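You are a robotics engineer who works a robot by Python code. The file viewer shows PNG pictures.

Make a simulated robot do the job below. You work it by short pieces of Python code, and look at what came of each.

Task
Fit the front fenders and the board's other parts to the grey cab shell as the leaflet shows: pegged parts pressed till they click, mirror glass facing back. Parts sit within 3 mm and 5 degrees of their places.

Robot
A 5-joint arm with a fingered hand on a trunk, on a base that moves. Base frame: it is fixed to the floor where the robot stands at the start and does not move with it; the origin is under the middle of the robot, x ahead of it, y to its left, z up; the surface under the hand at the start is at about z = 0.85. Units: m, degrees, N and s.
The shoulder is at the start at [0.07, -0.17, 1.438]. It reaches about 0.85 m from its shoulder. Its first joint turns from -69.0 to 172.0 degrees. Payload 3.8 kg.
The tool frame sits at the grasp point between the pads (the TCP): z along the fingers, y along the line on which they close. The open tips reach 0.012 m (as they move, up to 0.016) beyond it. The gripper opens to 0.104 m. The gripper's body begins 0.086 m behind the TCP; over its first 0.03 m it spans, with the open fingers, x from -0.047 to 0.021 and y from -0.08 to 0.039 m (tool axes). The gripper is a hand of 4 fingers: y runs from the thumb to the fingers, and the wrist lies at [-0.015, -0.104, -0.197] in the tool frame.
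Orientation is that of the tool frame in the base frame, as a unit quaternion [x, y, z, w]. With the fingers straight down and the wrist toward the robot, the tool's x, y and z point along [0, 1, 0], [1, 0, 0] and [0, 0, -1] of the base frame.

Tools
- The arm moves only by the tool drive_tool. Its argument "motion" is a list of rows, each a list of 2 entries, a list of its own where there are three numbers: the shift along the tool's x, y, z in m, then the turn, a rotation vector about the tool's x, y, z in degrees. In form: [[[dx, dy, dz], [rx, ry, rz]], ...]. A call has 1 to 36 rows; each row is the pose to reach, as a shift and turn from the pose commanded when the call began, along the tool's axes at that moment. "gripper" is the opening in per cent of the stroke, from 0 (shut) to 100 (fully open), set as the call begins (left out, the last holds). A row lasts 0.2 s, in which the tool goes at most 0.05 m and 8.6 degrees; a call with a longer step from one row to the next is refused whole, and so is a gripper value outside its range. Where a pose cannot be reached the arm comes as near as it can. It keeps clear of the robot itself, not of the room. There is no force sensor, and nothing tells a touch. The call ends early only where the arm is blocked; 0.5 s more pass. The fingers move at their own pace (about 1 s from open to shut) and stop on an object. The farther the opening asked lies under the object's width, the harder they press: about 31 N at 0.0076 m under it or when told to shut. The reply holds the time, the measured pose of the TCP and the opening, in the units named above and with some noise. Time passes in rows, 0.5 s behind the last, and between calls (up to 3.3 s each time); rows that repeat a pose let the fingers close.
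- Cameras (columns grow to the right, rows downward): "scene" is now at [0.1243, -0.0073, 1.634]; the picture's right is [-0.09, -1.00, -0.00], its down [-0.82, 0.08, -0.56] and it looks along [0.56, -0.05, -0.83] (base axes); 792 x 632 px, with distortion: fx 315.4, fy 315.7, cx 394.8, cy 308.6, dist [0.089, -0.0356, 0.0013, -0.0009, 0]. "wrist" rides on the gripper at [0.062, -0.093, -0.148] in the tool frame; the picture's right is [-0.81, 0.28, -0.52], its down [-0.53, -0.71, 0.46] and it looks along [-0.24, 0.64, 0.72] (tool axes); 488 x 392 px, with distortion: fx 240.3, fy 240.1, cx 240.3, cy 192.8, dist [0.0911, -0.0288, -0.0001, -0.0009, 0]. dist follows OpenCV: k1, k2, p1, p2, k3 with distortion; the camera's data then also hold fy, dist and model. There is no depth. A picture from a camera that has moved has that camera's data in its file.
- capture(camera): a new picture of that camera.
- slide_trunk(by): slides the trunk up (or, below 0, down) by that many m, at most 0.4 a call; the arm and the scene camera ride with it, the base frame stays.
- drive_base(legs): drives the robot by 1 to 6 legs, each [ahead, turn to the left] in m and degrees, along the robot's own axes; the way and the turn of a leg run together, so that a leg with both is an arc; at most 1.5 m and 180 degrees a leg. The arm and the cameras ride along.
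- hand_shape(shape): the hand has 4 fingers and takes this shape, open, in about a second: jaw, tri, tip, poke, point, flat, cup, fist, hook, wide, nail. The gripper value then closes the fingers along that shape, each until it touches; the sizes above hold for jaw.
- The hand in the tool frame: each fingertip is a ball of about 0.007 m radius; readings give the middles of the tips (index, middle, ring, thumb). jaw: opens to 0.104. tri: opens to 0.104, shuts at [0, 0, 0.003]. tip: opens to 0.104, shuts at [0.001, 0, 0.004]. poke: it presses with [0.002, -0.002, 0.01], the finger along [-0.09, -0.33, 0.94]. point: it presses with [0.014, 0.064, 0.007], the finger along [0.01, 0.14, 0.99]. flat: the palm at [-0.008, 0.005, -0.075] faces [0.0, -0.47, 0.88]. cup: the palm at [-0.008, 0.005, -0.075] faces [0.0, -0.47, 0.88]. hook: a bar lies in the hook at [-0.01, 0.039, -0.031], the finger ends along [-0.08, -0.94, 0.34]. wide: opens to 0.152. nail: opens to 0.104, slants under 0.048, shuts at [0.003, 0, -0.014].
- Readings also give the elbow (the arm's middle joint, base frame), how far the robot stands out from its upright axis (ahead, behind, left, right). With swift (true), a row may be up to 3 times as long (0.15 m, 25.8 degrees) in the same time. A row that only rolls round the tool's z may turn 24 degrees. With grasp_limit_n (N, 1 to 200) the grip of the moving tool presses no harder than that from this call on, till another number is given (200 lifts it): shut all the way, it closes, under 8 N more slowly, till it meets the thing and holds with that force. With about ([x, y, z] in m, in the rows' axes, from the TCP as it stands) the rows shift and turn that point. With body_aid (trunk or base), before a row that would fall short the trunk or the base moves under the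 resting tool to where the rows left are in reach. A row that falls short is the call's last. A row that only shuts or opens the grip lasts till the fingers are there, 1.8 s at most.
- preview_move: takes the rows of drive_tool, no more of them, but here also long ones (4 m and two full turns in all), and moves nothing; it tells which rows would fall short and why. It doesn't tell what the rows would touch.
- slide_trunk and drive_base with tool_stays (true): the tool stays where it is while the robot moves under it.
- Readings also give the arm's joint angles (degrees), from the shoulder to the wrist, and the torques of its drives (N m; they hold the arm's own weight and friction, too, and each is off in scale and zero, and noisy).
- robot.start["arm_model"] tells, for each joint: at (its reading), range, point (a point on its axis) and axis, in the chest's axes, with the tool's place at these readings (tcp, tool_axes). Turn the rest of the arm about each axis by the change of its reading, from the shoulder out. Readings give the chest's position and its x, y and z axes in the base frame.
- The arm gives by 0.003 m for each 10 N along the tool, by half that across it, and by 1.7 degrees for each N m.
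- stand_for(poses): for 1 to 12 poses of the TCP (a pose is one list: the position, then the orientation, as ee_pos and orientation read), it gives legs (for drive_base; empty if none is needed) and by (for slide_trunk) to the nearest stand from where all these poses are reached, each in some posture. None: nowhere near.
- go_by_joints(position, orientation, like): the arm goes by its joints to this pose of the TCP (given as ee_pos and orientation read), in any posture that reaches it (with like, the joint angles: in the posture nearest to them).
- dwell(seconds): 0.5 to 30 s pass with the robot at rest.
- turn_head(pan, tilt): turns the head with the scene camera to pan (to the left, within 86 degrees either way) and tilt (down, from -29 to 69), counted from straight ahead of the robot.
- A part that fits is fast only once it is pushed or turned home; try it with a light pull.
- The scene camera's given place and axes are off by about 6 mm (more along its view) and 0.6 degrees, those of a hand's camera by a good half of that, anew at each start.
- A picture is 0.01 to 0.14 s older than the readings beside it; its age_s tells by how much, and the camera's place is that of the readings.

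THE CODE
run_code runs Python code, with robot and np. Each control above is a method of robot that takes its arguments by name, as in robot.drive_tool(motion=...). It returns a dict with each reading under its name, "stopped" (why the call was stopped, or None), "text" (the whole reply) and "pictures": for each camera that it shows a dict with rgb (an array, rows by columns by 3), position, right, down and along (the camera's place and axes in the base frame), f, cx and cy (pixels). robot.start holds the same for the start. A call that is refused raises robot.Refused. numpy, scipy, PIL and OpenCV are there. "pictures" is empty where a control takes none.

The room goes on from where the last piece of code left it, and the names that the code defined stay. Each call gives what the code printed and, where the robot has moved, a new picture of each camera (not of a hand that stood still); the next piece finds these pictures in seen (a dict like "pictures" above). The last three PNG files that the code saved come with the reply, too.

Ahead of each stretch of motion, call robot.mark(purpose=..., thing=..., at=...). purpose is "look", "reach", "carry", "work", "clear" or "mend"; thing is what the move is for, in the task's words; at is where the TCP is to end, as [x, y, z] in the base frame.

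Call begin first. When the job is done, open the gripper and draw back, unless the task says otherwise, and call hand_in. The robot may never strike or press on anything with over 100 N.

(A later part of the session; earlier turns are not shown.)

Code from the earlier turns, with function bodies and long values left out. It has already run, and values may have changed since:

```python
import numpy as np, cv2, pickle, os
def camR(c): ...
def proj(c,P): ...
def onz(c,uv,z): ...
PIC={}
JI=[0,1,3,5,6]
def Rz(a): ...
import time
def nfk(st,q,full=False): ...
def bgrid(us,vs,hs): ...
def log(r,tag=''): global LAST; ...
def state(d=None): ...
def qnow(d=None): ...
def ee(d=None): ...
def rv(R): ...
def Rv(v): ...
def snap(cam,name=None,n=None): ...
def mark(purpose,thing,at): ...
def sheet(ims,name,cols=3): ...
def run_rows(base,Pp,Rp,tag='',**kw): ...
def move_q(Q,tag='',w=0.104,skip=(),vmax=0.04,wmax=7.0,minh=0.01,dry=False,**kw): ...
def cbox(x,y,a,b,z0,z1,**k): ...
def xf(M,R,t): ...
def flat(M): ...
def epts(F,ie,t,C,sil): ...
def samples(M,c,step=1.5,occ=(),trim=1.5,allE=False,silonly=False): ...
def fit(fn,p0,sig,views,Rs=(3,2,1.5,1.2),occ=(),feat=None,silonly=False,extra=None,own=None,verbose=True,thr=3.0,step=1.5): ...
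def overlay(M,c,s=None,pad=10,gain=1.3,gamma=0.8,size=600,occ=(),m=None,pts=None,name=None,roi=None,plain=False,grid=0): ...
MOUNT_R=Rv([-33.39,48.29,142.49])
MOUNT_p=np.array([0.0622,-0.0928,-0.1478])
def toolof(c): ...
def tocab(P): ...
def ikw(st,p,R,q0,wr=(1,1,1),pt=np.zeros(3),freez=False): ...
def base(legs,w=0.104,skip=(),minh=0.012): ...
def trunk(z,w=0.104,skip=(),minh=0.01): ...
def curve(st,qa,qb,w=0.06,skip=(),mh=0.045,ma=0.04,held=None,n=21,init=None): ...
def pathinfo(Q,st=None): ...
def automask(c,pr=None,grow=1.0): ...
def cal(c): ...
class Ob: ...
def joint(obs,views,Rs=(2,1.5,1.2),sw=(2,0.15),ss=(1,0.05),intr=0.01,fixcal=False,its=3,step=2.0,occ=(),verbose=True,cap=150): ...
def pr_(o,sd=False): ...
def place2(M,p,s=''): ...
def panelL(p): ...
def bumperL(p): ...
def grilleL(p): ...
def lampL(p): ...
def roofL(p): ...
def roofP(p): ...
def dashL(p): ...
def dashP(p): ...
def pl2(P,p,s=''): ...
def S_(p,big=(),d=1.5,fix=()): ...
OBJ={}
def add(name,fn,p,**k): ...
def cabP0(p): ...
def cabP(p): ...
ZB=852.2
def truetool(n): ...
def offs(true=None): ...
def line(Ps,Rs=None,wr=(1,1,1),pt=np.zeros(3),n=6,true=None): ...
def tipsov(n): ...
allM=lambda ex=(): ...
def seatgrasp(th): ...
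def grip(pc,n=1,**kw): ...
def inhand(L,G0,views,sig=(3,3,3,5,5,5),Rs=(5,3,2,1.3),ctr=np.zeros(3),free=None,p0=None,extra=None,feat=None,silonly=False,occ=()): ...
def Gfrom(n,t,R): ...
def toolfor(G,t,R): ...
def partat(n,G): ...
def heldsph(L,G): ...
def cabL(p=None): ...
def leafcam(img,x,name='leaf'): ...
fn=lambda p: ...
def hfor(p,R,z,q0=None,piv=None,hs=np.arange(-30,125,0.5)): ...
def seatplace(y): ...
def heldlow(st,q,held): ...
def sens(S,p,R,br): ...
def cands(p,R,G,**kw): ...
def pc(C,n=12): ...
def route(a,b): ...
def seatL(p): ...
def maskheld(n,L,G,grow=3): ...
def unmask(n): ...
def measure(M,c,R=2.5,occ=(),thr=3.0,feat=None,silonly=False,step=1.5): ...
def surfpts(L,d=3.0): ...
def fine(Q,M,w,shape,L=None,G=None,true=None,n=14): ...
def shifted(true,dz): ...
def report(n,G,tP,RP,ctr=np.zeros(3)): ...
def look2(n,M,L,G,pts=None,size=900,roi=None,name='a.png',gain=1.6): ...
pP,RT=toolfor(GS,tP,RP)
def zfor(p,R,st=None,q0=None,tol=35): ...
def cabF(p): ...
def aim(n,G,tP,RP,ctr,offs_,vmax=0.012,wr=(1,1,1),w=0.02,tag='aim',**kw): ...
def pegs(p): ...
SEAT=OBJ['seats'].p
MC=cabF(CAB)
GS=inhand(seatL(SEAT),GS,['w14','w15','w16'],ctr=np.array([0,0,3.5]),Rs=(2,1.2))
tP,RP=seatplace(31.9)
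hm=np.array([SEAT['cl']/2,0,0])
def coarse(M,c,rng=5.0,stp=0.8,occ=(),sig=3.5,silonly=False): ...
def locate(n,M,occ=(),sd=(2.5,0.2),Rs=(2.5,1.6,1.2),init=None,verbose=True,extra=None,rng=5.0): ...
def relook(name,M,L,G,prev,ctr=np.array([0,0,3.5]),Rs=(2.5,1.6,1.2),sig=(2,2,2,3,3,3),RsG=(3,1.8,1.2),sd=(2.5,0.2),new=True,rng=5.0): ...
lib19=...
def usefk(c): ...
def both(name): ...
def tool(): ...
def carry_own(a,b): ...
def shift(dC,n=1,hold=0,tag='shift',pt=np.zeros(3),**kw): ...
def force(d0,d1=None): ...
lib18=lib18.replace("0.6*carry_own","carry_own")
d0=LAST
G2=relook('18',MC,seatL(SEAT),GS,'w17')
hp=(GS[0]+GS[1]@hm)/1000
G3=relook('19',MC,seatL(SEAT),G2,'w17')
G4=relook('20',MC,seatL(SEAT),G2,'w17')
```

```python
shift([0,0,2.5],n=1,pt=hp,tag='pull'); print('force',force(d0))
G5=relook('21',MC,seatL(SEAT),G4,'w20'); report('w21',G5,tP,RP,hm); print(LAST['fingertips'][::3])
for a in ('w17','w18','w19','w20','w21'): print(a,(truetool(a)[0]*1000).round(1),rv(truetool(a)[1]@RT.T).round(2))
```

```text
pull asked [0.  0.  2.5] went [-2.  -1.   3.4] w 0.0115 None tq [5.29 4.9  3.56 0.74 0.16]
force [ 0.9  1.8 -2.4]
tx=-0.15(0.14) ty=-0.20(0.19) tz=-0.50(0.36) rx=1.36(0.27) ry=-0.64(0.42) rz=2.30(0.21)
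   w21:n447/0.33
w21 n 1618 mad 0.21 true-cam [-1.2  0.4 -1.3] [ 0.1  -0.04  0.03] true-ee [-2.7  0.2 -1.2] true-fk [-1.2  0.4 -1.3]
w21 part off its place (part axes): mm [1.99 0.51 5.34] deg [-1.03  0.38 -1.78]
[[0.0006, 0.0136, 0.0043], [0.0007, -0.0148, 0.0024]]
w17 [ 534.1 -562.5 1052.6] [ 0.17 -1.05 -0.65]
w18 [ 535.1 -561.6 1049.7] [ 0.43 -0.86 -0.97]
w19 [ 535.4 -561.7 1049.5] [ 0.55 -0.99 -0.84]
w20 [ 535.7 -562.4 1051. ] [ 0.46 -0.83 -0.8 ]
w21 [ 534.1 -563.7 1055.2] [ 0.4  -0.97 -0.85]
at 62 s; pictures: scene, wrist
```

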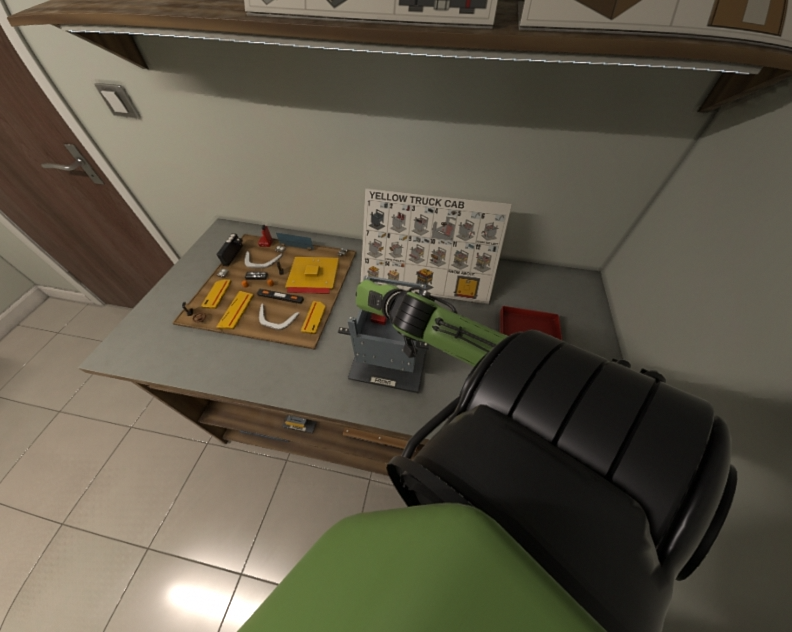

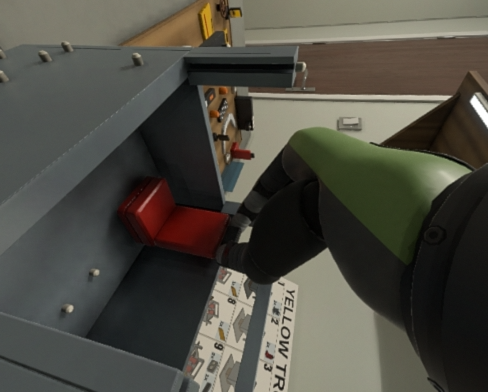

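```python
mark('work','seat',toolfor(GS,tP,RP)[0])
aim('w21',G5,tP,RP,hm,[(1.0,0.85,7.5),(1.0,0.85,0.3)],vmax=0.004)
G6=relook('22',MC,seatL(SEAT),G5,'w21'); e=report('w22',G6,tP,RP,hm); print('force',force(d0))
assert e[2]<3
for i,d in enumerate([(-1.0,0,-6.0),(-0.8,0,-4.0)]):
    shift(d,n=3,pt=hp,tag='press'); print('force',force(d0))
    G6=relook('23%s'%'ab'[i],MC,seatL(SEAT),G6,'w22'); report('w23%s'%'ab'[i],G6,tP,RP,hm); print(LAST['fingertips'][::3],truetool('w23%s'%'ab'[i])[0]*1000)
```

```text
orientation left over (tool axes) [ 0.2  -1.12  0.77]
4 rows {'hand': 0.188, 'at': 0.99, 'arm': 0.051, 'self': 0.178, 'qm': 28.0} every row is in reach
t 63.2 stop None | st [-0.0514 -0.7513 57.3479  1.446 ] q [-14.9  39.2 114.8 -44.3 -21.1] 
  tcp [ 0.5386 -0.5624  1.0513] y [-0.0008  1.     -0.0066] z [ 0.7939 -0.0034 -0.608 ] w 0.0136 tip
tx=-0.59(0.13) ty=-0.60(0.18) tz=0.42(0.35) rx=-0.92(0.26) ry=1.23(0.40) rz=-1.05(0.19)
   w22:n479/0.27
w22 n 1591 mad 0.23 true-cam [-2.   1.3 -0.5] [ 0.11 -0.08  0.02] true-ee [-3.3  0.8 -1.1] true-fk [-2.   1.3 -0.5]
w22 part off its place (part axes): mm [0.88 0.76 0.73] deg [-0.14 -0.17  0.46]
force [-1.5  0.9 -2. ]
press asked [-1.  0. -6.] went [-0.2  0.1 -0.4] w 0.0114 None tq [0.45 2.37 0.82 0.09 0.43]
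force [ -0.5   4.4 -12.8]
tx=-0.31(0.12) ty=0.19(0.17) tz=-0.11(0.34) rx=0.33(0.26) ry=0.39(0.38) rz=-0.25(0.18)
   w23a:n464/0.28
w23a n 1597 mad 0.21 true-cam [-1.6  1.4 -0.4] [ 0.13 -0.16 -0.01] true-ee [-3.4  0.7 -1.2] true-fk [-1.6  1.4 -0.4]
w23a part off its place (part axes): mm [1.   0.81 0.77] deg [-0.07 -0.4   0.53]
[[0.0002, 0.0136, 0.0044], [-0.0002, -0.0151, 0.0028]] [ 535.3403 -561.7385 1049.8085]
press asked [-0.8  0.  -4. ] went [-0.2 -0.5 -0.3] w 0.0124 None tq [-4.03  0.88  0.07 -0.09  0.8 ]
force [ -5.1   5.3 -17.6]
tx=0.08(0.12) ty=-0.77(0.17) tz=-0.56(0.33) rx=0.22(0.26) ry=0.02(0.39) rz=0.00(0.19)
   w23b:n458/0.28
w23b n 1594 mad 0.20 true-cam [-0.9  2.8 -0.4] [ 0.09 -0.09 -0.06] true-ee [-1.2  1.1 -0.5] true-fk [-0.9  2.8 -0.4]
w23b part off its place (part axes): mm [0.95 0.76 0.78] deg [ 0.01 -0.22  0.41]
[[0.0014, 0.0119, 0.0038], [-0.0002, -0.0151, 0.0028]] [ 535.6563 -560.851  1049.588 ]
at 65 s; pictures: scene, wrist
```

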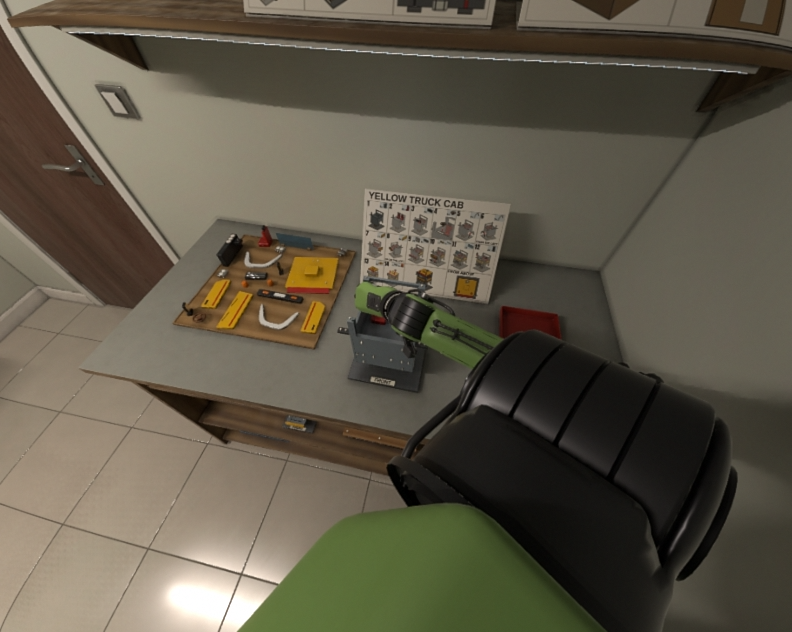

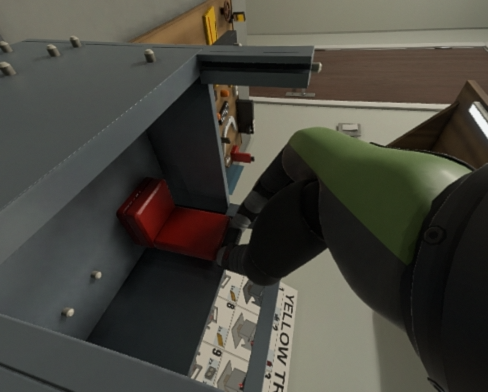

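```python
shift([1.8,0,10.3],n=3,pt=hp,tag='unload',gripper=0,grasp_limit_n=1.5); print('force',force(d0))
G7=relook('24',MC,seatL(SEAT),G6,'w22'); report('w24',G7,tP,RP,hm); print(LAST['fingertips'][::3],truetool('w24')[0]*1000)
shift([0,0,3.0],n=2,pt=hp,tag='pull'); print('force',force(d0))
G8=relook('25',MC,seatL(SEAT),G7,'w22',RsG=(5,3,1.8,1.2)); report('w25',G8,tP,RP,hm); print(LAST['fingertips'][::3],truetool('w25')[0]*1000)
sheet([look2('w24',MC,seatL(SEAT),G7,roi=(60,150,260,300),size=600,name=None),look2('w25',MC,seatL(SEAT),G8,roi=(60,150,260,300),size=600,name=None)],'a.png')
```

```text
unload asked [ 1.8  0.  10.3] went [0.7 1.  0.8] w 0.0144 None tq [3.18 5.02 3.54 0.76 0.25]
force [-0.8  1.5 -2.9]
tx=0.08(0.12) ty=0.10(0.17) tz=0.85(0.33) rx=-0.49(0.26) ry=-0.40(0.39) rz=0.29(0.18)
   w24:n460/0.26
w24 n 1585 mad 0.20 true-cam [-2.5  1.2 -0.5] [ 0.   -0.08 -0.06] true-ee [-2.4  0.2 -1.2] true-fk [-2.5  1.2 -0.5]
w24 part off its place (part axes): mm [0.82 0.73 0.72] deg [-0.05 -0.11  0.43]
[[-0.0002, 0.0139, 0.0044], [-0.0001, -0.0161, 0.0027]] [ 535.0258 -560.9674 1050.1594]
pull asked [0. 0. 3.] went [-0.2 -0.2  1.7] w 0.0163 None tq [5.91 5.32 4.73 1.01 0.1 ]
force [-0.5  1.   0.8]
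tx=0.98(0.12) ty=0.24(0.17) tz=0.95(0.32) rx=-0.00(0.25) ry=0.04(0.37) rz=-0.03(0.18)
   w25:n482/0.24
w25 n 1578 mad 0.22 true-cam [-2.5  1.1 -0.8] [-0.01 -0.04 -0.07] true-ee [-3.2  0.6 -1.5] true-fk [-2.5  1.1 -0.8]
w25 part off its place (part axes): mm [0.98 0.85 0.83] deg [-0.01 -0.19  0.35]
[[-0.0002, 0.0149, 0.0036], [-0.0001, -0.0184, 0.0036]] [ 534.8201 -561.2675 1051.6105]
at 67 s; pictures: scene, wrist, a.png
```

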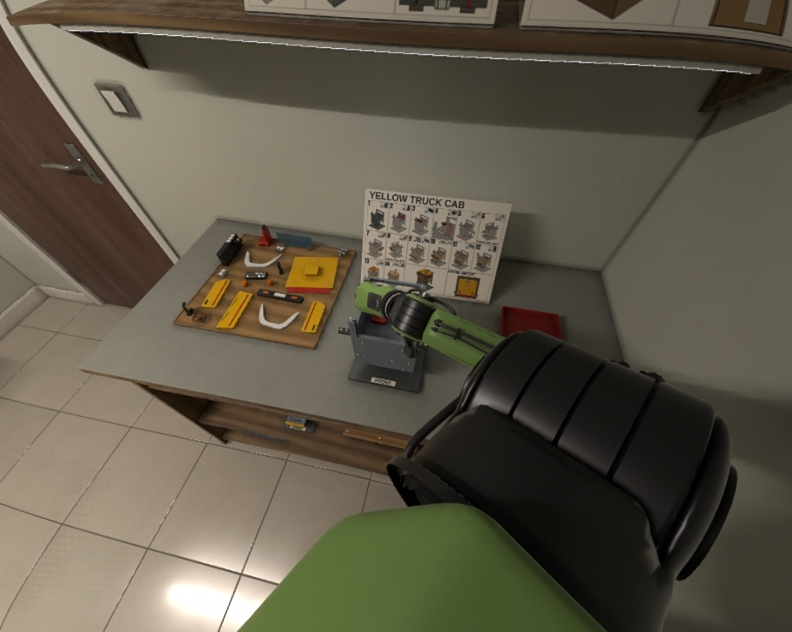

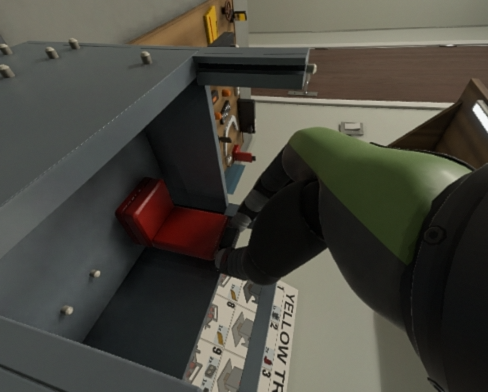

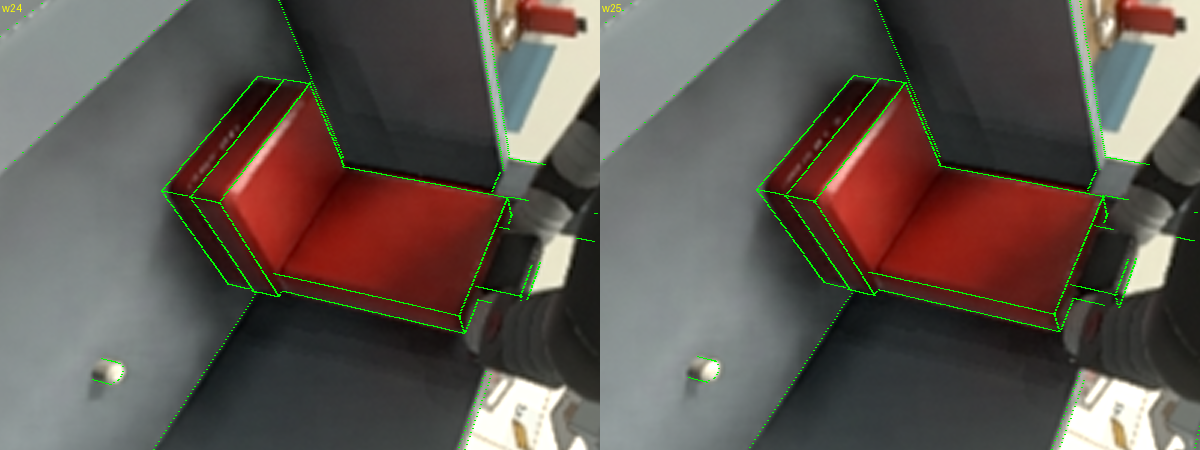

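```python
shift([0,0,3.0],n=2,pt=hp,tag='pull'); print('force',force(d0))
G9=relook('26',MC,seatL(SEAT),G8,'w22',RsG=(5,3,1.8,1.2)); report('w26',G9,tP,RP,hm); print(LAST['fingertips'][::3],truetool('w26')[0]*1000)
look2('w26',MC,seatL(SEAT),G9,roi=(60,150,260,300),size=700)
```

```text
pull asked [0. 0. 3.] went [-1.4  0.2  3.7] w 0.0158 None tq [4.89 5.82 4.78 0.9  0.18]
force [-1.4 -0.5  1.6]
tx=-2.20(0.12) ty=4.09(0.23) tz=7.57(0.44) rx=-3.12(0.37) ry=4.94(0.59) rz=-6.10(0.26)
   w26:n360/0.59
w26 n 1579 mad 0.23 true-cam [-1.7  0.9 -1.4] [ 0.04 -0.01  0.02] true-ee [-1.8  1.6 -2.5] true-fk [-1.7  0.9 -1.4]
w26 part off its place (part axes): mm [0.21 2.7  2.95] deg [ 2.95 -5.1   6.56]
[[-0.0002, 0.0149, 0.0036], [-0.0001, -0.0184, 0.0036]] [ 534.2166 -561.311  1054.7443]
at 68 s; pictures: scene, wrist, a.png
```

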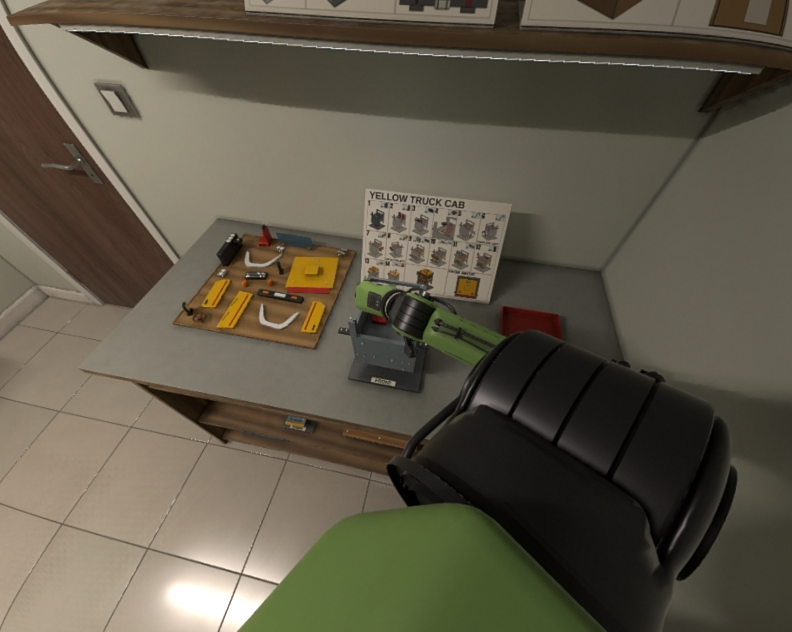

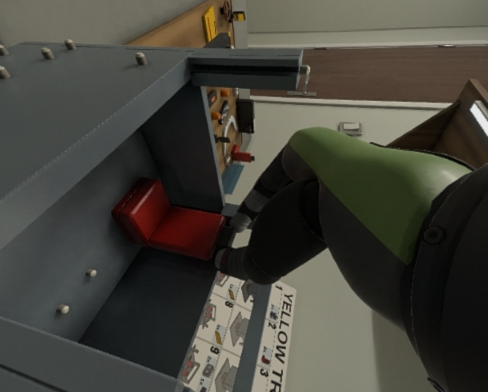

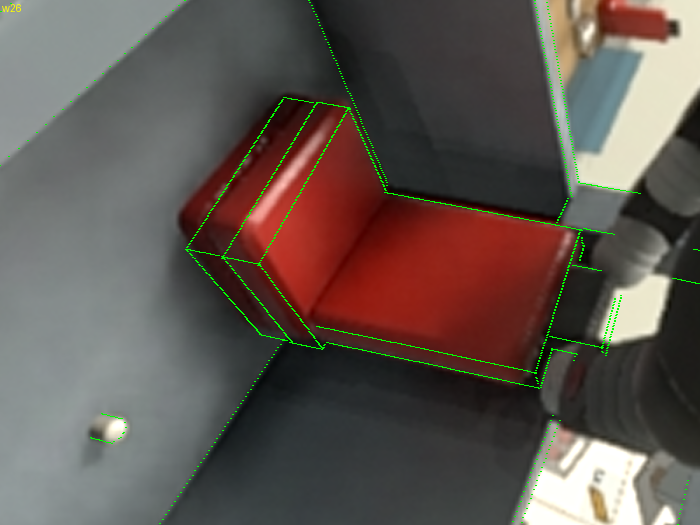

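```python
def stayed(n,L,t,R,tP,RP,ctr,M=None):
    unmask(n); G=inhand(L,Gfrom(n,t,R),[n],Rs=(2.5,1.6,1.2),sig=(1.5,1.5,1.5,2,2,2)); report(n,G,tP,RP,ctr); return G
tS,RS_=partat('w24',G7)
G9=stayed('w26',seatL(SEAT),tS,RS_,tP,RP,hm)
look2('w26',MC,seatL(SEAT),G9,roi=(60,150,260,300),size=700)
```

```text
tx=-0.02(0.16) ty=-0.16(0.19) tz=-0.33(0.33) rx=0.21(0.25) ry=0.00(0.35) rz=-0.03(0.17)
   w26:n494/0.26
w26 part off its place (part axes): mm [1.08 1.07 0.94] deg [ 0.09 -0.11  0.28]
at 68 s; pictures: a.png
```

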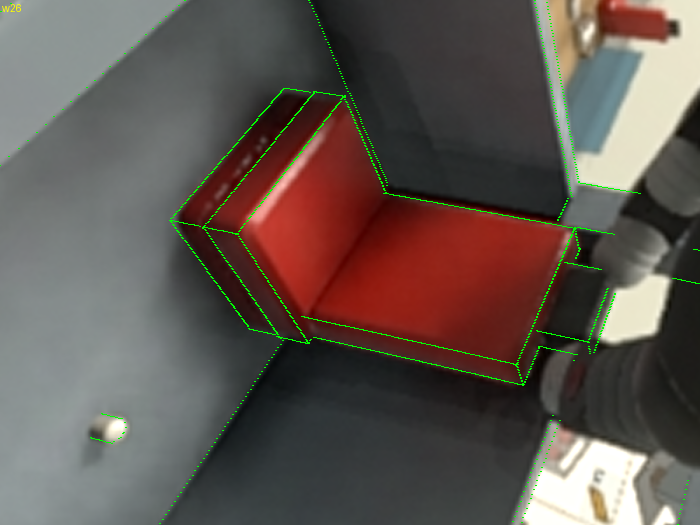

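```python
PLACED={'seatL':xf(seatL(SEAT),RP,tP)}
tr=truetool('w26'); mark('clear','seat',tr[0]+[-0.03,0,0.10])
Q=line([tr[0]+[-0.004,0,0.012],tr[0]+[-0.03,0,0.10]],true=tr)
r=fine(Q,MC,30,'tip',true=tr); assert min(r.values())>3
move_q(Q,'out',w=0.03,skip=('cab',),vmax=0.025,gripper=31,grasp_limit_n=200)
both('27')
g,Rg=seatgrasp(49); Rs=Rz(SEAT['yaw1']); pS=(np.array([SEAT['u1'],SEAT['v1'],SEAT['z']])+Rs@g)/1000; RS=Rs@Rg
def stands_from(st,dists,hd1s,t2s):
    G=[]
    for h in hd1s:
        for d in dists:
            for t in t2s: G.append([st[0]+d*np.cos(np.radians(h)),st[1]+d*np.sin(np.radians(h)),h+t])
    G=np.array(G); return G[G[:,0]<0.0205]
def choose(p,R,wz=1.0,ws=0.3,qref=None,n=8,us=(0.015,-0.03,-0.08,-0.14,-0.2),zmax=1.44,wq=1/150,ac=0.035,nxt=None,w=0.04,st=None,dirn=None,wd=0.5,mm=8,**kw):
    st=state() if st is None else st; qref=qnow() if qref is None else qref
    G=np.r_[bgrid(us,np.arange(-0.84,0.5,0.04),np.arange(-30,121,2.5)),np.c_[np.full(61,st[0]),np.full(61,st[1]),np.arange(-30,121,2.5)]]
    C=cands(p,R,G,w=w,ac=ac,mm=mm,**kw); C=C[C[:,3]<zmax]
    if not len(C): print('no stand'); return C
    cost=np.array([route(st,r[:3])[1] for r in C])+wz*np.abs(C[:,3]-st[3])+ws*np.linalg.norm(C[:,9:12],axis=1)+wq*np.linalg.norm(C[:,4:9]-qref,axis=1)+0.08/(np.abs(C[:,11])+0.1)*(ws>0.1)
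    if dirn is not None: cost+=wd*np.abs(C[:,9:12]@np.array(dirn))
    if nxt is not None: cost+=np.array([route(r[:3],nxt[:3])[1] for r in C])+wz*np.abs(C[:,3]-nxt[3])+wq*np.linalg.norm(C[:,4:9]-nxt[4:9],axis=1)
    k=np.argsort(cost); C=C[k]
    for r,c in list(zip(C,cost[k]))[:n]: print('  u %.3f v %.2f h %3.0f z %.3f q'%tuple(r[:4]),r[4:9].round(0),'sens',r[9:12].round(1),'arm %.3f cost %.2f'%(r[13],c),np.round(route(st,r[:3])[0],2).tolist())
    return C
C=choose(pS,RS,ws=0.1,nxt=np.r_[state(),qnow()])
```

```text
orientation left over (tool axes) [-0.22 -2.75  1.91]
room {'index': 4.9, 'middle': 21.2, 'ring': 15.3, 'thumb': 13.9, 'palm': 16.1, 'wrist': 37.7, 'cam': 27.3}
6 rows {'hand': 0.188, 'at': 0.0, 'arm': 0.056, 'self': 0.175, 'qm': 9.9} every row is in reach
t 69.4 stop None | st [-0.0517 -0.7505 57.3534  1.4475] q [-14.9  49.5 134.  -62.1 -11.6] 
  tcp [ 0.5083 -0.5618  1.1571] y [0.0158 0.9996 0.0241] z [ 0.8228  0.0007 -0.5683] w 0.0309 tip
  u 0.015 v -0.12 h  78 z 1.272 q [ 15.  62.  43. -71.  26.] sens [-3.5 -2.7  1.7] arm 0.092 cost 4.19 [[0.0, 26.61], [0.63, 0.0], [0.0, -6.47]]
  u 0.015 v -0.16 h  80 z 1.235 q [ 19.  64.  44. -76.  24.] sens [-4.  -3.3  1.4] arm 0.092 cost 4.21 [[0.0, 26.21], [0.59, 0.0], [0.0, -3.56]]
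  u 0.015 v -0.12 h  75 z 1.231 q [ 18.  63.  50. -77.  22.] sens [-3.2 -2.8  1.2] arm 0.092 cost 4.21 [[0.0, 26.61], [0.63, 0.0], [0.0, -8.97]]
  u 0.015 v -0.08 h  72 z 1.264 q [ 15.  61.  49. -73.  24.] sens [-2.9 -2.4  1.4] arm 0.092 cost 4.22 [[0.0, 26.97], [0.67, 0.0], [0.0, -11.82]]
  u 0.015 v -0.08 h  75 z 1.297 q [ 12.  61.  43. -67.  28.] sens [-3.2 -2.2  1.8] arm 0.092 cost 4.23 [[0.0, 26.97], [0.67, 0.0], [0.0, -9.32]]
  u 0.015 v -0.12 h  80 z 1.300 q [ 14.  61.  36. -66.  29.] sens [-4.3 -2.7  2.2] arm 0.092 cost 4.26 [[0.0, 26.61], [0.63, 0.0], [0.0, -3.97]]
  u 0.015 v -0.16 h  82 z 1.270 q [ 17.  63.  37. -70.  27.] sens [-4.8 -3.3  2.1] arm 0.092 cost 4.26 [[0.0, 26.21], [0.59, 0.0], [0.0, -1.06]]
  u 0.015 v -0.04 h  70 z 1.286 q [ 12.  60.  49. -69.  26.] sens [-2.6 -2.   1.6] arm 0.092 cost 4.27 [[0.0, 27.29], [0.71, 0.0], [0.0, -14.64]]
at 69 s; pictures: scene, wrist
```

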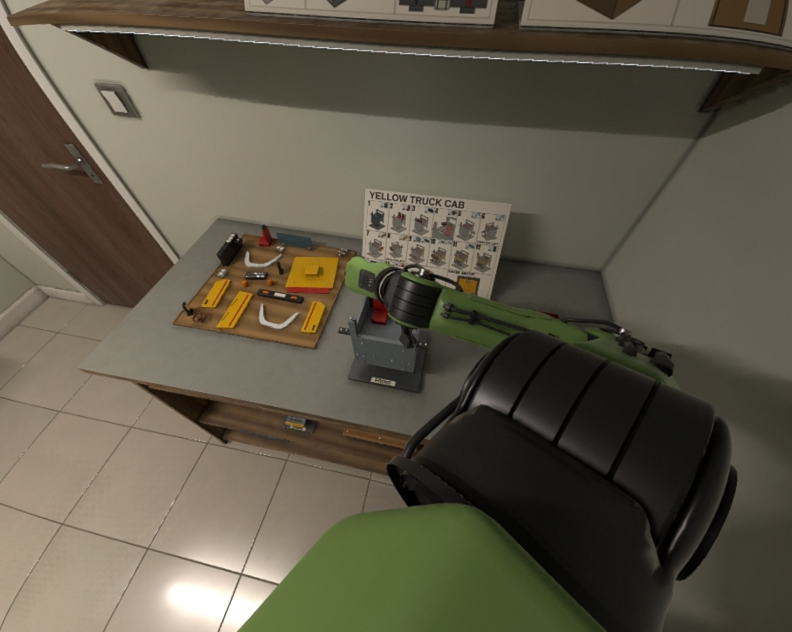

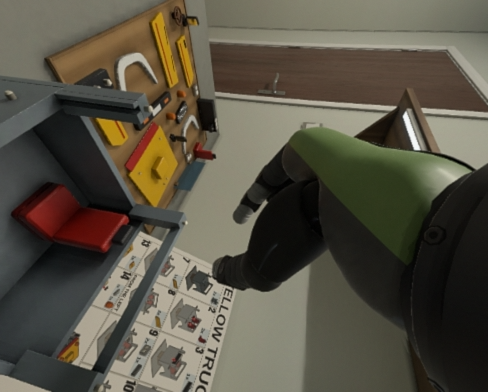

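```python
def gostand(r,p,R,w=0.04,skip=(),headat=None,fixz=True):
    """base to the stand r, then the trunk to the height that fits the pose from where the base landed"""
    base(route(state(),r[:3])[0],w=w,skip=skip)
    zz=zfor(p,R,q0=r[4:9]); print('z for it',zz)
    z=r[3] if zz is None or not fixz else zz[0]; q=r[4:9] if zz is None else zz[1]
    return z,q
r0=C[0]; mark('reach','seat',pS)
z,qS=gostand(r0,pS,RS); trunk(z,w=0.04)
both('28')
qpre=ikw(state(),pS-RS[:,2]*0.03+[0,0,0.015],RS,qS)
Q=curve(state(),qnow(),qpre,w=0.05); pathinfo(Q)
move_q(Q,'pre seat1',w=0.045,gripper=40,minh=0.012)
OBJ['seats'].fn=lambda p:place2(seatL(p),p,'1')
def windL(p): return [cbox(0,0,p['L'],p['T'],0,p['H'])]
Mloc=allM(('cab',))
relook('29',Mloc,None,None,None)
overlay(Mloc,'w29',size=900,roi=(0,60,300,392),pts=tipsov('w29'),name='a.png',gain=1.6)
```

```text
{'hand': 0.052, 'arm': 0.067, 'umax': 0.015, 'end': array([ 0.015 , -0.12  , 77.5   ,  1.4475])}
base None [ 0.0126 -0.115  77.6556  1.4469]
z for it (np.float64(1.2769383045420604), array([ 15.126 ,  61.9016,  41.522 , -69.4914,  26.4579]), np.float64(-1.8720210193318592))
trunk None [ 0.0121 -0.1158 77.6904  1.2764]
path len 0.506 direct 0.477 via [0.61 0.2  0.97] [0.72 0.13 0.97] [0.82 0.05 1.  ]
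17 rows {'hand': 0.017, 'at': 0.99, 'arm': 0.06, 'self': 0.176, 'qm': 9.9} every row is in reach
t 81.3 stop None | st [ 0.0124 -0.1159 77.6904  1.2764] q [ 18.   63.1  45.7 -75.   23.6] 
  tcp [ 0.8651 -0.0372  0.9604] y [ 0.9882  0.1534 -0.0028] z [ 0.1138 -0.7448 -0.6576] w 0.0388 tip
w29 n 616 mad 0.63 true-cam [ 1.3  3.2 -0.1] [0.23 0.51 0.22] true-ee [-0.5  2.8 -0.2] true-fk [ 1.3  3.2 -0.1]
at 81 s; pictures: scene, wrist, a.png
```

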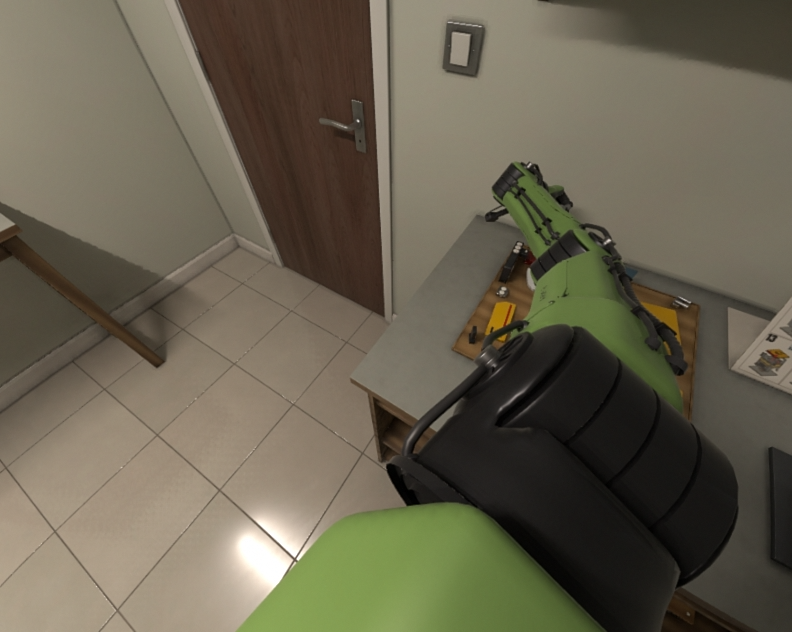

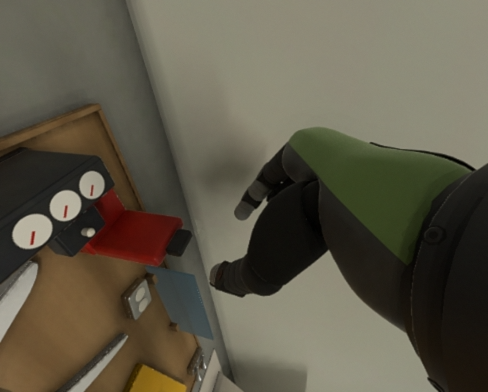

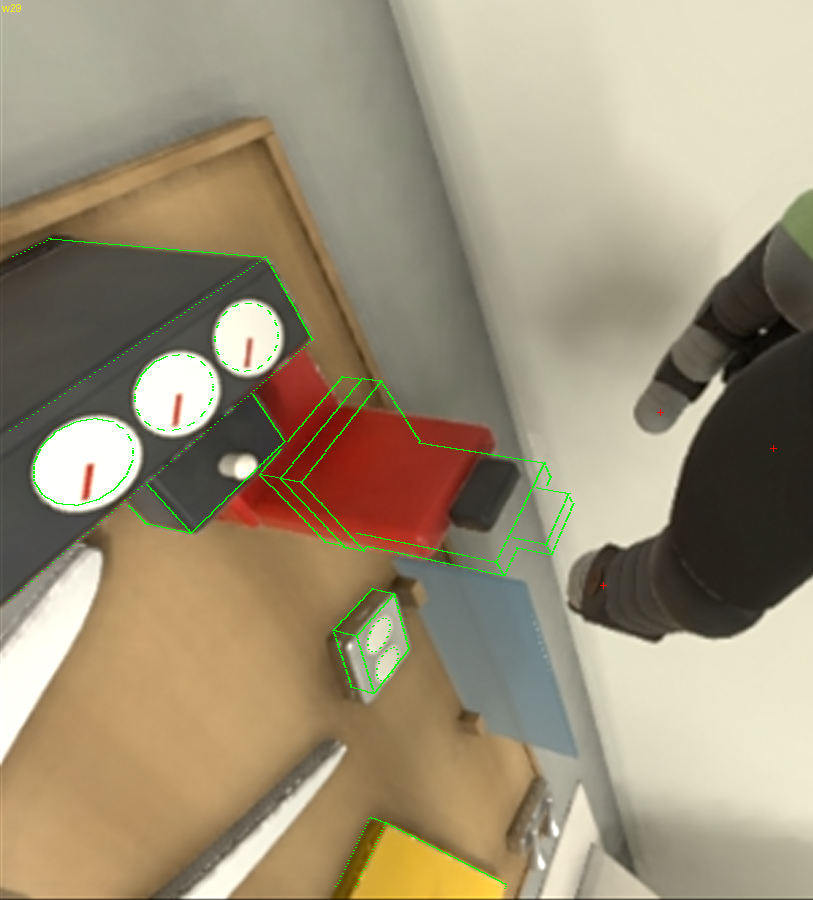

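```python
Ms=OBJ['seats'].M(); pr_(OBJ['seats'])
sheet([overlay(Ms,n,size=420,pad=22,gain=1.5) for n in ('s14','s27','w27','s28','s29','w29')],'a.png',3)
print(pS,tool())
```

```text
seats cl=39.7 cw=40.1 ch=15.6 b0=0.2 bt=9.1 bw=36.9 bh=65.8 h0=1.1 ht=7.1 hw=19.0 hh=78.0 yaw1=98.9 u1=865.4 v1=-65.8 yaw2=90.7 u2=861.0 v2=-306.4 z=852.2 pi=0.5 ph=7.4 r0=0.7 r1=1.6
[ 0.8651 -0.059   0.9275] (array([ 0.8633, -0.0376,  0.9603]), array([[-0.1039,  0.9879,  0.1153],
       [ 0.649 ,  0.1552, -0.7448],
       [-0.7536, -0.0026, -0.6573]]))
at 81 s; pictures: a.png
```

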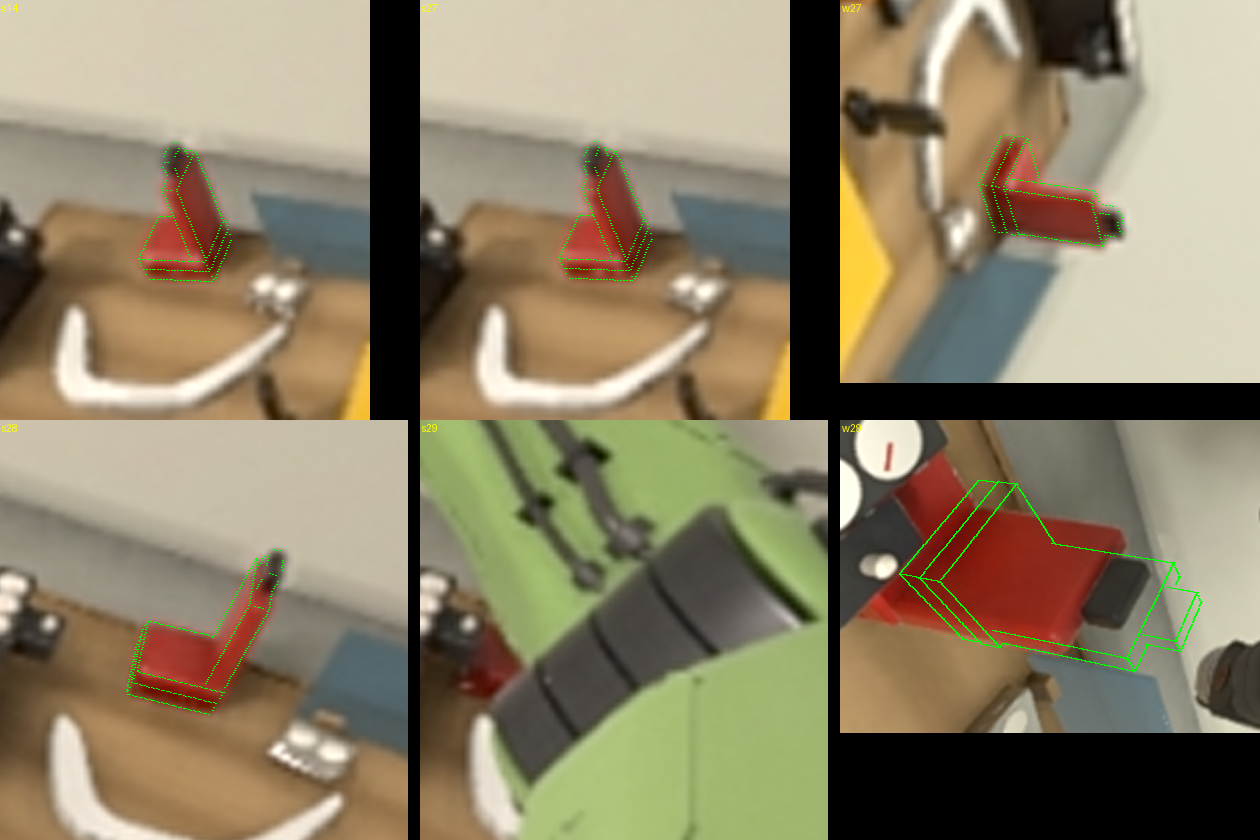

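```python
Mfix=allM(('cab','seats'))
locate('w29',Mfix)
c=cal('w29'); print(onz(c,(183,233),0.930),onz(c,(174,254),0.923))
P=onz(c,(184.5,243),0.930)[0]*1000; print(P)
best=None
for yaw in (80,90,100,110):
    p=dict(SEAT); o=P[:2]-(Rz(yaw)@[4.5,0,0])[:2]; p.update(u1=o[0],v1=o[1],yaw1=yaw)
    p=fit(lambda p:place2(seatL(p),p,'1'),p,dict(u1=6,v1=6,yaw1=12),['w29'],Rs=(6,4,2,1.3),occ=Mfix)
    m=fit.ms[0]; e=((proj(c,epts(flat(fit.Ms[0]),m['ie'],m['t'],c['position']*1000,m['sil'])/1000)-m['pt'])*m['n']).sum(1); s=(np.abs(e)<0.5).sum()
    if best is None or s>best[0]: best=(s,p)
print(best[0]); pN=best[1]
overlay(place2(seatL(pN),pN,'1')+Mfix,'w29',size=1000,roi=(0,90,260,392),name='a.png',gain=1.6)
overlay(place2(seatL(pN),pN,'1')+Mfix,'s29',size=900,roi=(440,220,720,400),name='b.png',gain=1.6)
```

```text
w29 n 509 mad 0.63 true-cam [ 1.2  3.1 -0.1] [0.27 0.4  0.2 ] true-ee [-0.7  2.6 -0.2] true-fk [ 1.2  3.1 -0.1]
[[ 0.8446 -0.0165  0.93  ]] [[ 0.8373 -0.0313  0.923 ]]
[842.8812 -24.531  930.    ]
u1=844.63(0.10) v1=-30.47(0.12) yaw1=99.00(0.41)
   w29:n175/0.38
u1=844.63(0.10) v1=-30.47(0.12) yaw1=99.06(0.45)
   w29:n182/0.42
u1=844.65(0.10) v1=-30.47(0.12) yaw1=98.97(0.45)
   w29:n180/0.42
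u1=844.64(0.10) v1=-30.48(0.12) yaw1=98.99(0.45)
   w29:n178/0.41
118
at 81 s; pictures: a.png, b.png
```

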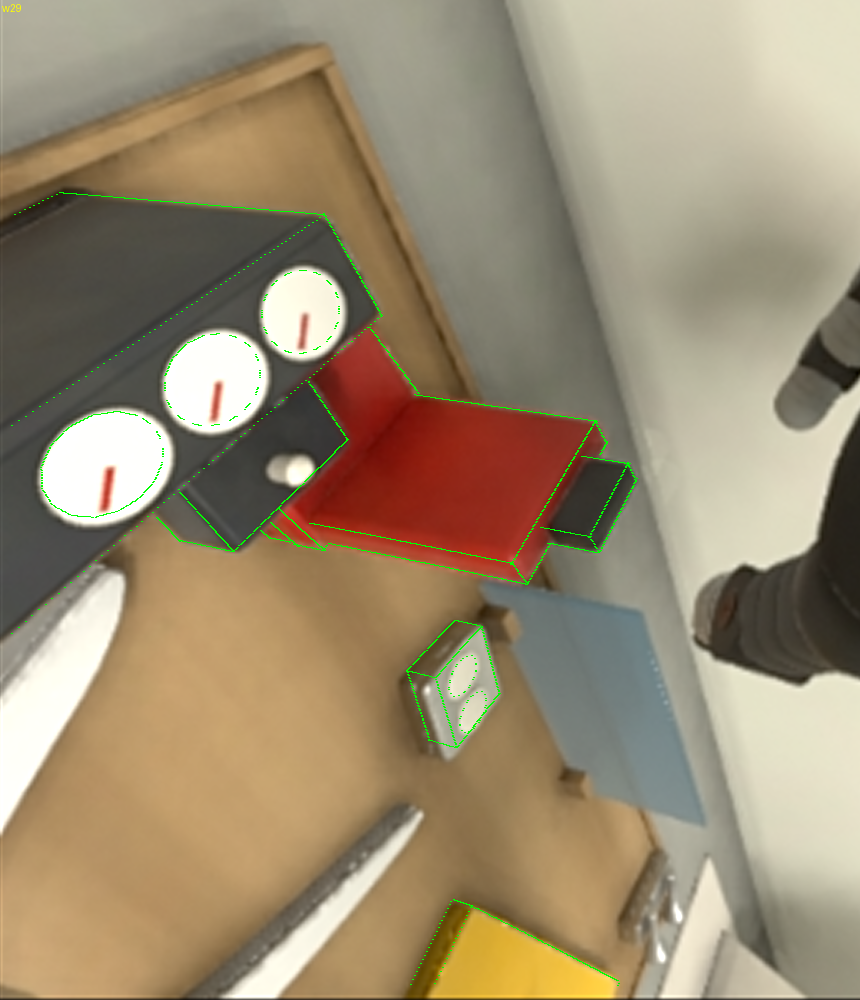

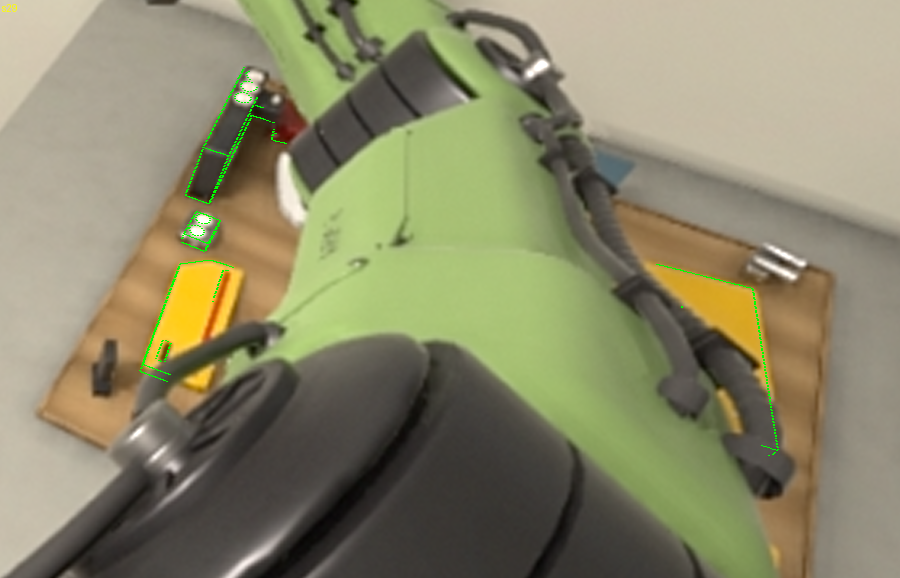

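```python
OBJ['dash'].p.update(dr=7.0); OBJ['dash'].p0=dict(OBJ['dash'].p)
del OBJ['seats']
seatOld=place2(seatL(SEAT),SEAT,'1')+place2(seatL(SEAT),SEAT,'2')
locate('w27',MC+PLACED['seatL']+Mfix)
OBJ['seat1']=Ob('seat1',lambda p:place2(seatL(SEAT),{**p,'z':ZB}),dict(u=pN['u1'],v=pN['v1'],yaw=99),dict(u=5,v=5,yaw=3),skip=set(PIC)-{'w29'})
VW=['w0','w2','w3','w6','w8','w9','w10','w14','w15','w27','w29','s0','s1','s2','s6','s9','s14','s28']
OBJ['cab'].skip|={'w27'}
for n in ('w14','w15'): maskheld(n,seatL(SEAT),GS)
t=time.time(); joint(list(OBJ.values()),VW,Rs=(3,1.8,1.2),its=2,cap=400,verbose=True); print(time.time()-t); CAB=OBJ['cab'].p; MC=cabF(CAB)
for k in ('dash','lamps','seat1'): pr_(OBJ[k])
overlay(allM(('cab',)),'w29',size=1000,roi=(0,90,260,392),name='a.png',gain=1.6)
```

```text
w27 n 2822 mad 0.20 true-cam [-2.1  0.4 -1.8] [ 0.06 -0.08 -0.01] true-ee [-3.8  0.9 -1.4] true-fk [-2.1  0.4 -1.8]
wrist [ 0.92  1.7   0.54  0.34  0.24 -0.11 -0.   -0.   -0.   -0.  ] [0.69 0.72 0.71 0.06 0.05 0.06 0.01 0.01 0.01 0.01]
scene [ 6.49  8.31 10.38 -0.43  0.19  0.48 -0.   -0.   -0.    0.  ] [0.68 0.61 0.86 0.03 0.04 0.05 0.01 0.01 0.01 0.01]
w0 1165 0.24 own(C) [-0.9 -1.8  0. ] [-0.12  0.06 -0.03]
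w2 1004 0.24 own(C) [ 1.9 -1.5  0. ] [-0.08  0.16  0.12]
w3 977 0.25 own(C) [ 1.  -0.7 -0.3] [-0.05  0.17  0.13]
w6 1817 0.25 own(C) [ 0.6 -0.3 -1.8] [-0.07 -0.03 -0.05]
w8 865 0.15 own(C) [ 2.3  1.  -0.3] [-0.05  0.12 -0.09]
w9 195 0.13 own(C) [ 1.  -0.3 -2. ] [ 0.06 -0.06  0.17]
w10 232 0.14 own(C) [-0.2 -1.1 -2.2] [ 0.11 -0.08  0.09]
w14 1892 0.19 own(C) [-2.1 -1.  -0.1] [ 0.06 -0.15  0.04]
w15 1808 0.22 own(C) [-1.4 -1.7 -0.8] [-0.01 -0.02 -0.06]
w27 875 0.25 own(C) [-2.5 -0.6 -0.9] [ 0.06 -0.06 -0.03]
w29 519 0.41 own(C) [ 0.7  1.9 -0.7] [ 0.07 -0.05  0.06]
s0 1373 0.19 own(C) [-0.1  0.2  0.7] [ 0.01  0.03 -0.  ]
s1 1780 0.22 own(C) [-0.5  0.4  0.2] [-0.03  0.04  0.02]
s2 1369 0.26 own(C) [ 0.2  0.1 -0.1] [ 0.    0.02 -0.  ]
s6 1652 0.23 own(C) [ 0.1  0.3 -0. ] [ 0.01  0.01 -0.01]
s9 1469 0.24 own(C) [-0.3  0.1 -0.3] [0.01 0.01 0.  ]
s14 1143 0.29 own(C) [-0.3 -0.1  0.2] [-0.01 -0.01 -0.01]
s28 465 0.32 own(C) [ 0.9  0.3 -0.8] [0.05 0.   0.01]
37.8453733921051
dash u=776.5 v=36.0 yaw=-87.7 z=851.6 T=19.2 L=111.2 H=55.0 bl=20.3 by=32.5 bw=23.3 b0=35.5 b1=47.0 dy=28.6 dd=15.1 dr=6.5 px=22.7
lamps u1=840.3 v1=-113.8 yaw1=79.8 u2=685.5 v2=18.6 yaw2=0.3 z=851.9 L=28.6 H=19.1 t=10.6 lx=7.2 ly=2.7 lr=5.5 lz=0.8
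seat1 u=843.4 v=-29.4 yaw=96.8
at 81 s; pictures: a.png
```

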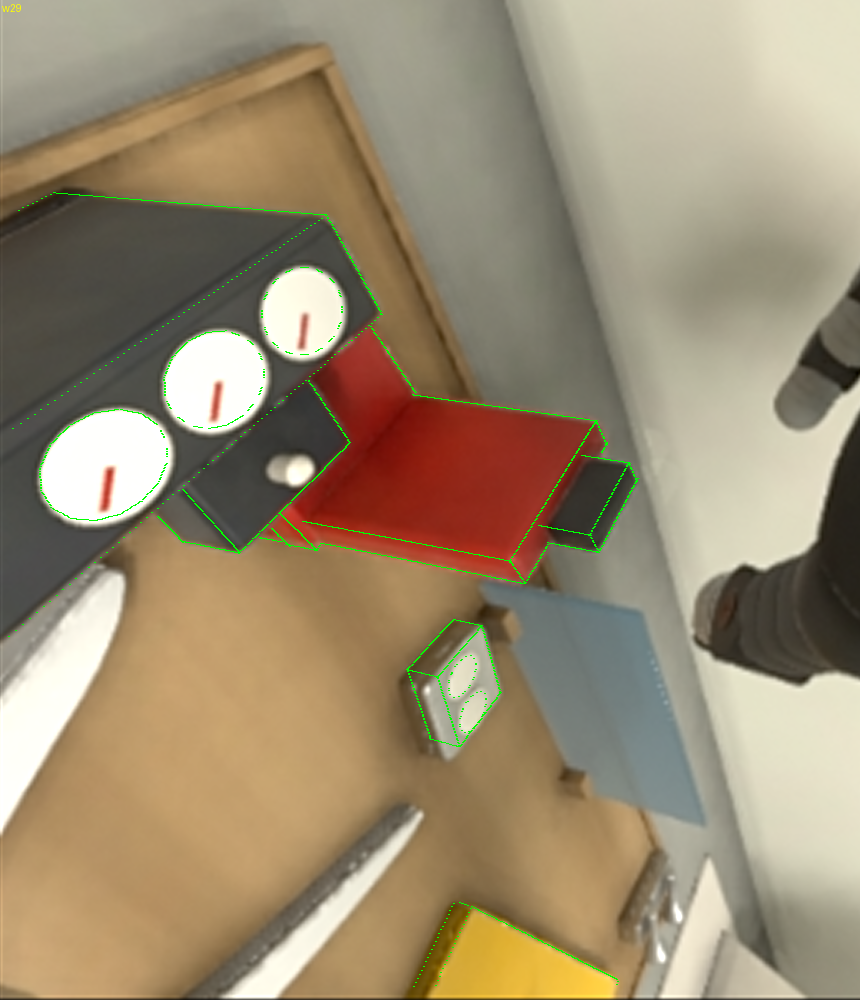

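```python
o=OBJ['seat1'].p; g,Rg=seatgrasp(49); Rs=Rz(98); pS=(np.array([o['u'],o['v'],ZB])+Rs@g)/1000; RS=Rs@Rg
tr=truetool('w29'); print(zfor(pS-offs(tr)[2],RS,q0=qnow()),state())
q=ikw(state(),pS,RS,qnow(),wr=(1,0.2,1)); print(rv(RS.T@nfk(state(),q)[1]))
```

```text
(np.float64(1.2552785170627125), array([ 14.9474,  61.8293,  51.2719, -79.9219,  27.1014]), np.float64(-1.3657976824919045)) [ 0.0124 -0.1159 77.6904  1.2764]
[-0.0425  2.3462 -0.0527]
at 81 s; pictures: none, as the robot has not moved
```

```python
g,Rg=seatgrasp(47); pS=(np.array([o['u'],o['v'],ZB])+Rs@g)/1000; RS=Rs@Rg
mark('reach','seat',pS)
Q=line([pS-RS[:,2]*0.016+[0,0,0.012],pS],[RS,RS],wr=(1,0.15,1),pt=np.array([0,0,0.0035]),true=tr)
r=fine(Q,allM(('cab',)),39,'tip',true=tr)
move_q(Q,'at seat1',w=0.04,skip=('parts',),vmax=0.015)
relook('30',allM(('cab',)),None,None,'w29'); pt,Rt=truetool('w30')
print('tips off target (C, mm)',(pt+Rt@[0,0,0.0035]-pS-RS@[0,0,0.0035])*1000,rv(RS.T@Rt))
overlay(allM(('cab',)),'w30',size=800,roi=(60,140,290,330),pts=tipsov('w30'),name='a.png',gain=1.6)
```

```text
orientation left over (tool axes) [ 0.   -0.07  0.  ]
room {'index': 4.2, 'middle': 17.9, 'ring': 31.5, 'thumb': 4.1, 'palm': 63.4, 'wrist': 89.9, 'cam': 88.4}
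6 rows {'hand': 0.052, 'at': 0.0, 'arm': 0.102, 'self': 0.265, 'qm': 34.6} every row is in reach
t 83.0 stop None | st [ 0.0125 -0.1158 77.6904  1.2764] q [ 14.5  60.5  49.7 -77.6  28.8] 
  tcp [ 0.8419 -0.0245  0.9288] y [ 0.9904  0.1383 -0.0038] z [ 0.0997 -0.7328 -0.6731] w 0.0388 tip
w30 n 700 mad 0.29 true-cam [ 0.5  1.5 -0.4] [ 0.03 -0.16  0.11] true-ee [-1.5  1.7 -0.1] true-fk [ 0.5  1.5 -0.4]
tips off target (C, mm) [-2.7463 -0.1247  1.1663] [-0.1046 -0.6884 -0.0746]
at 83 s; pictures: scene, wrist, a.png
```

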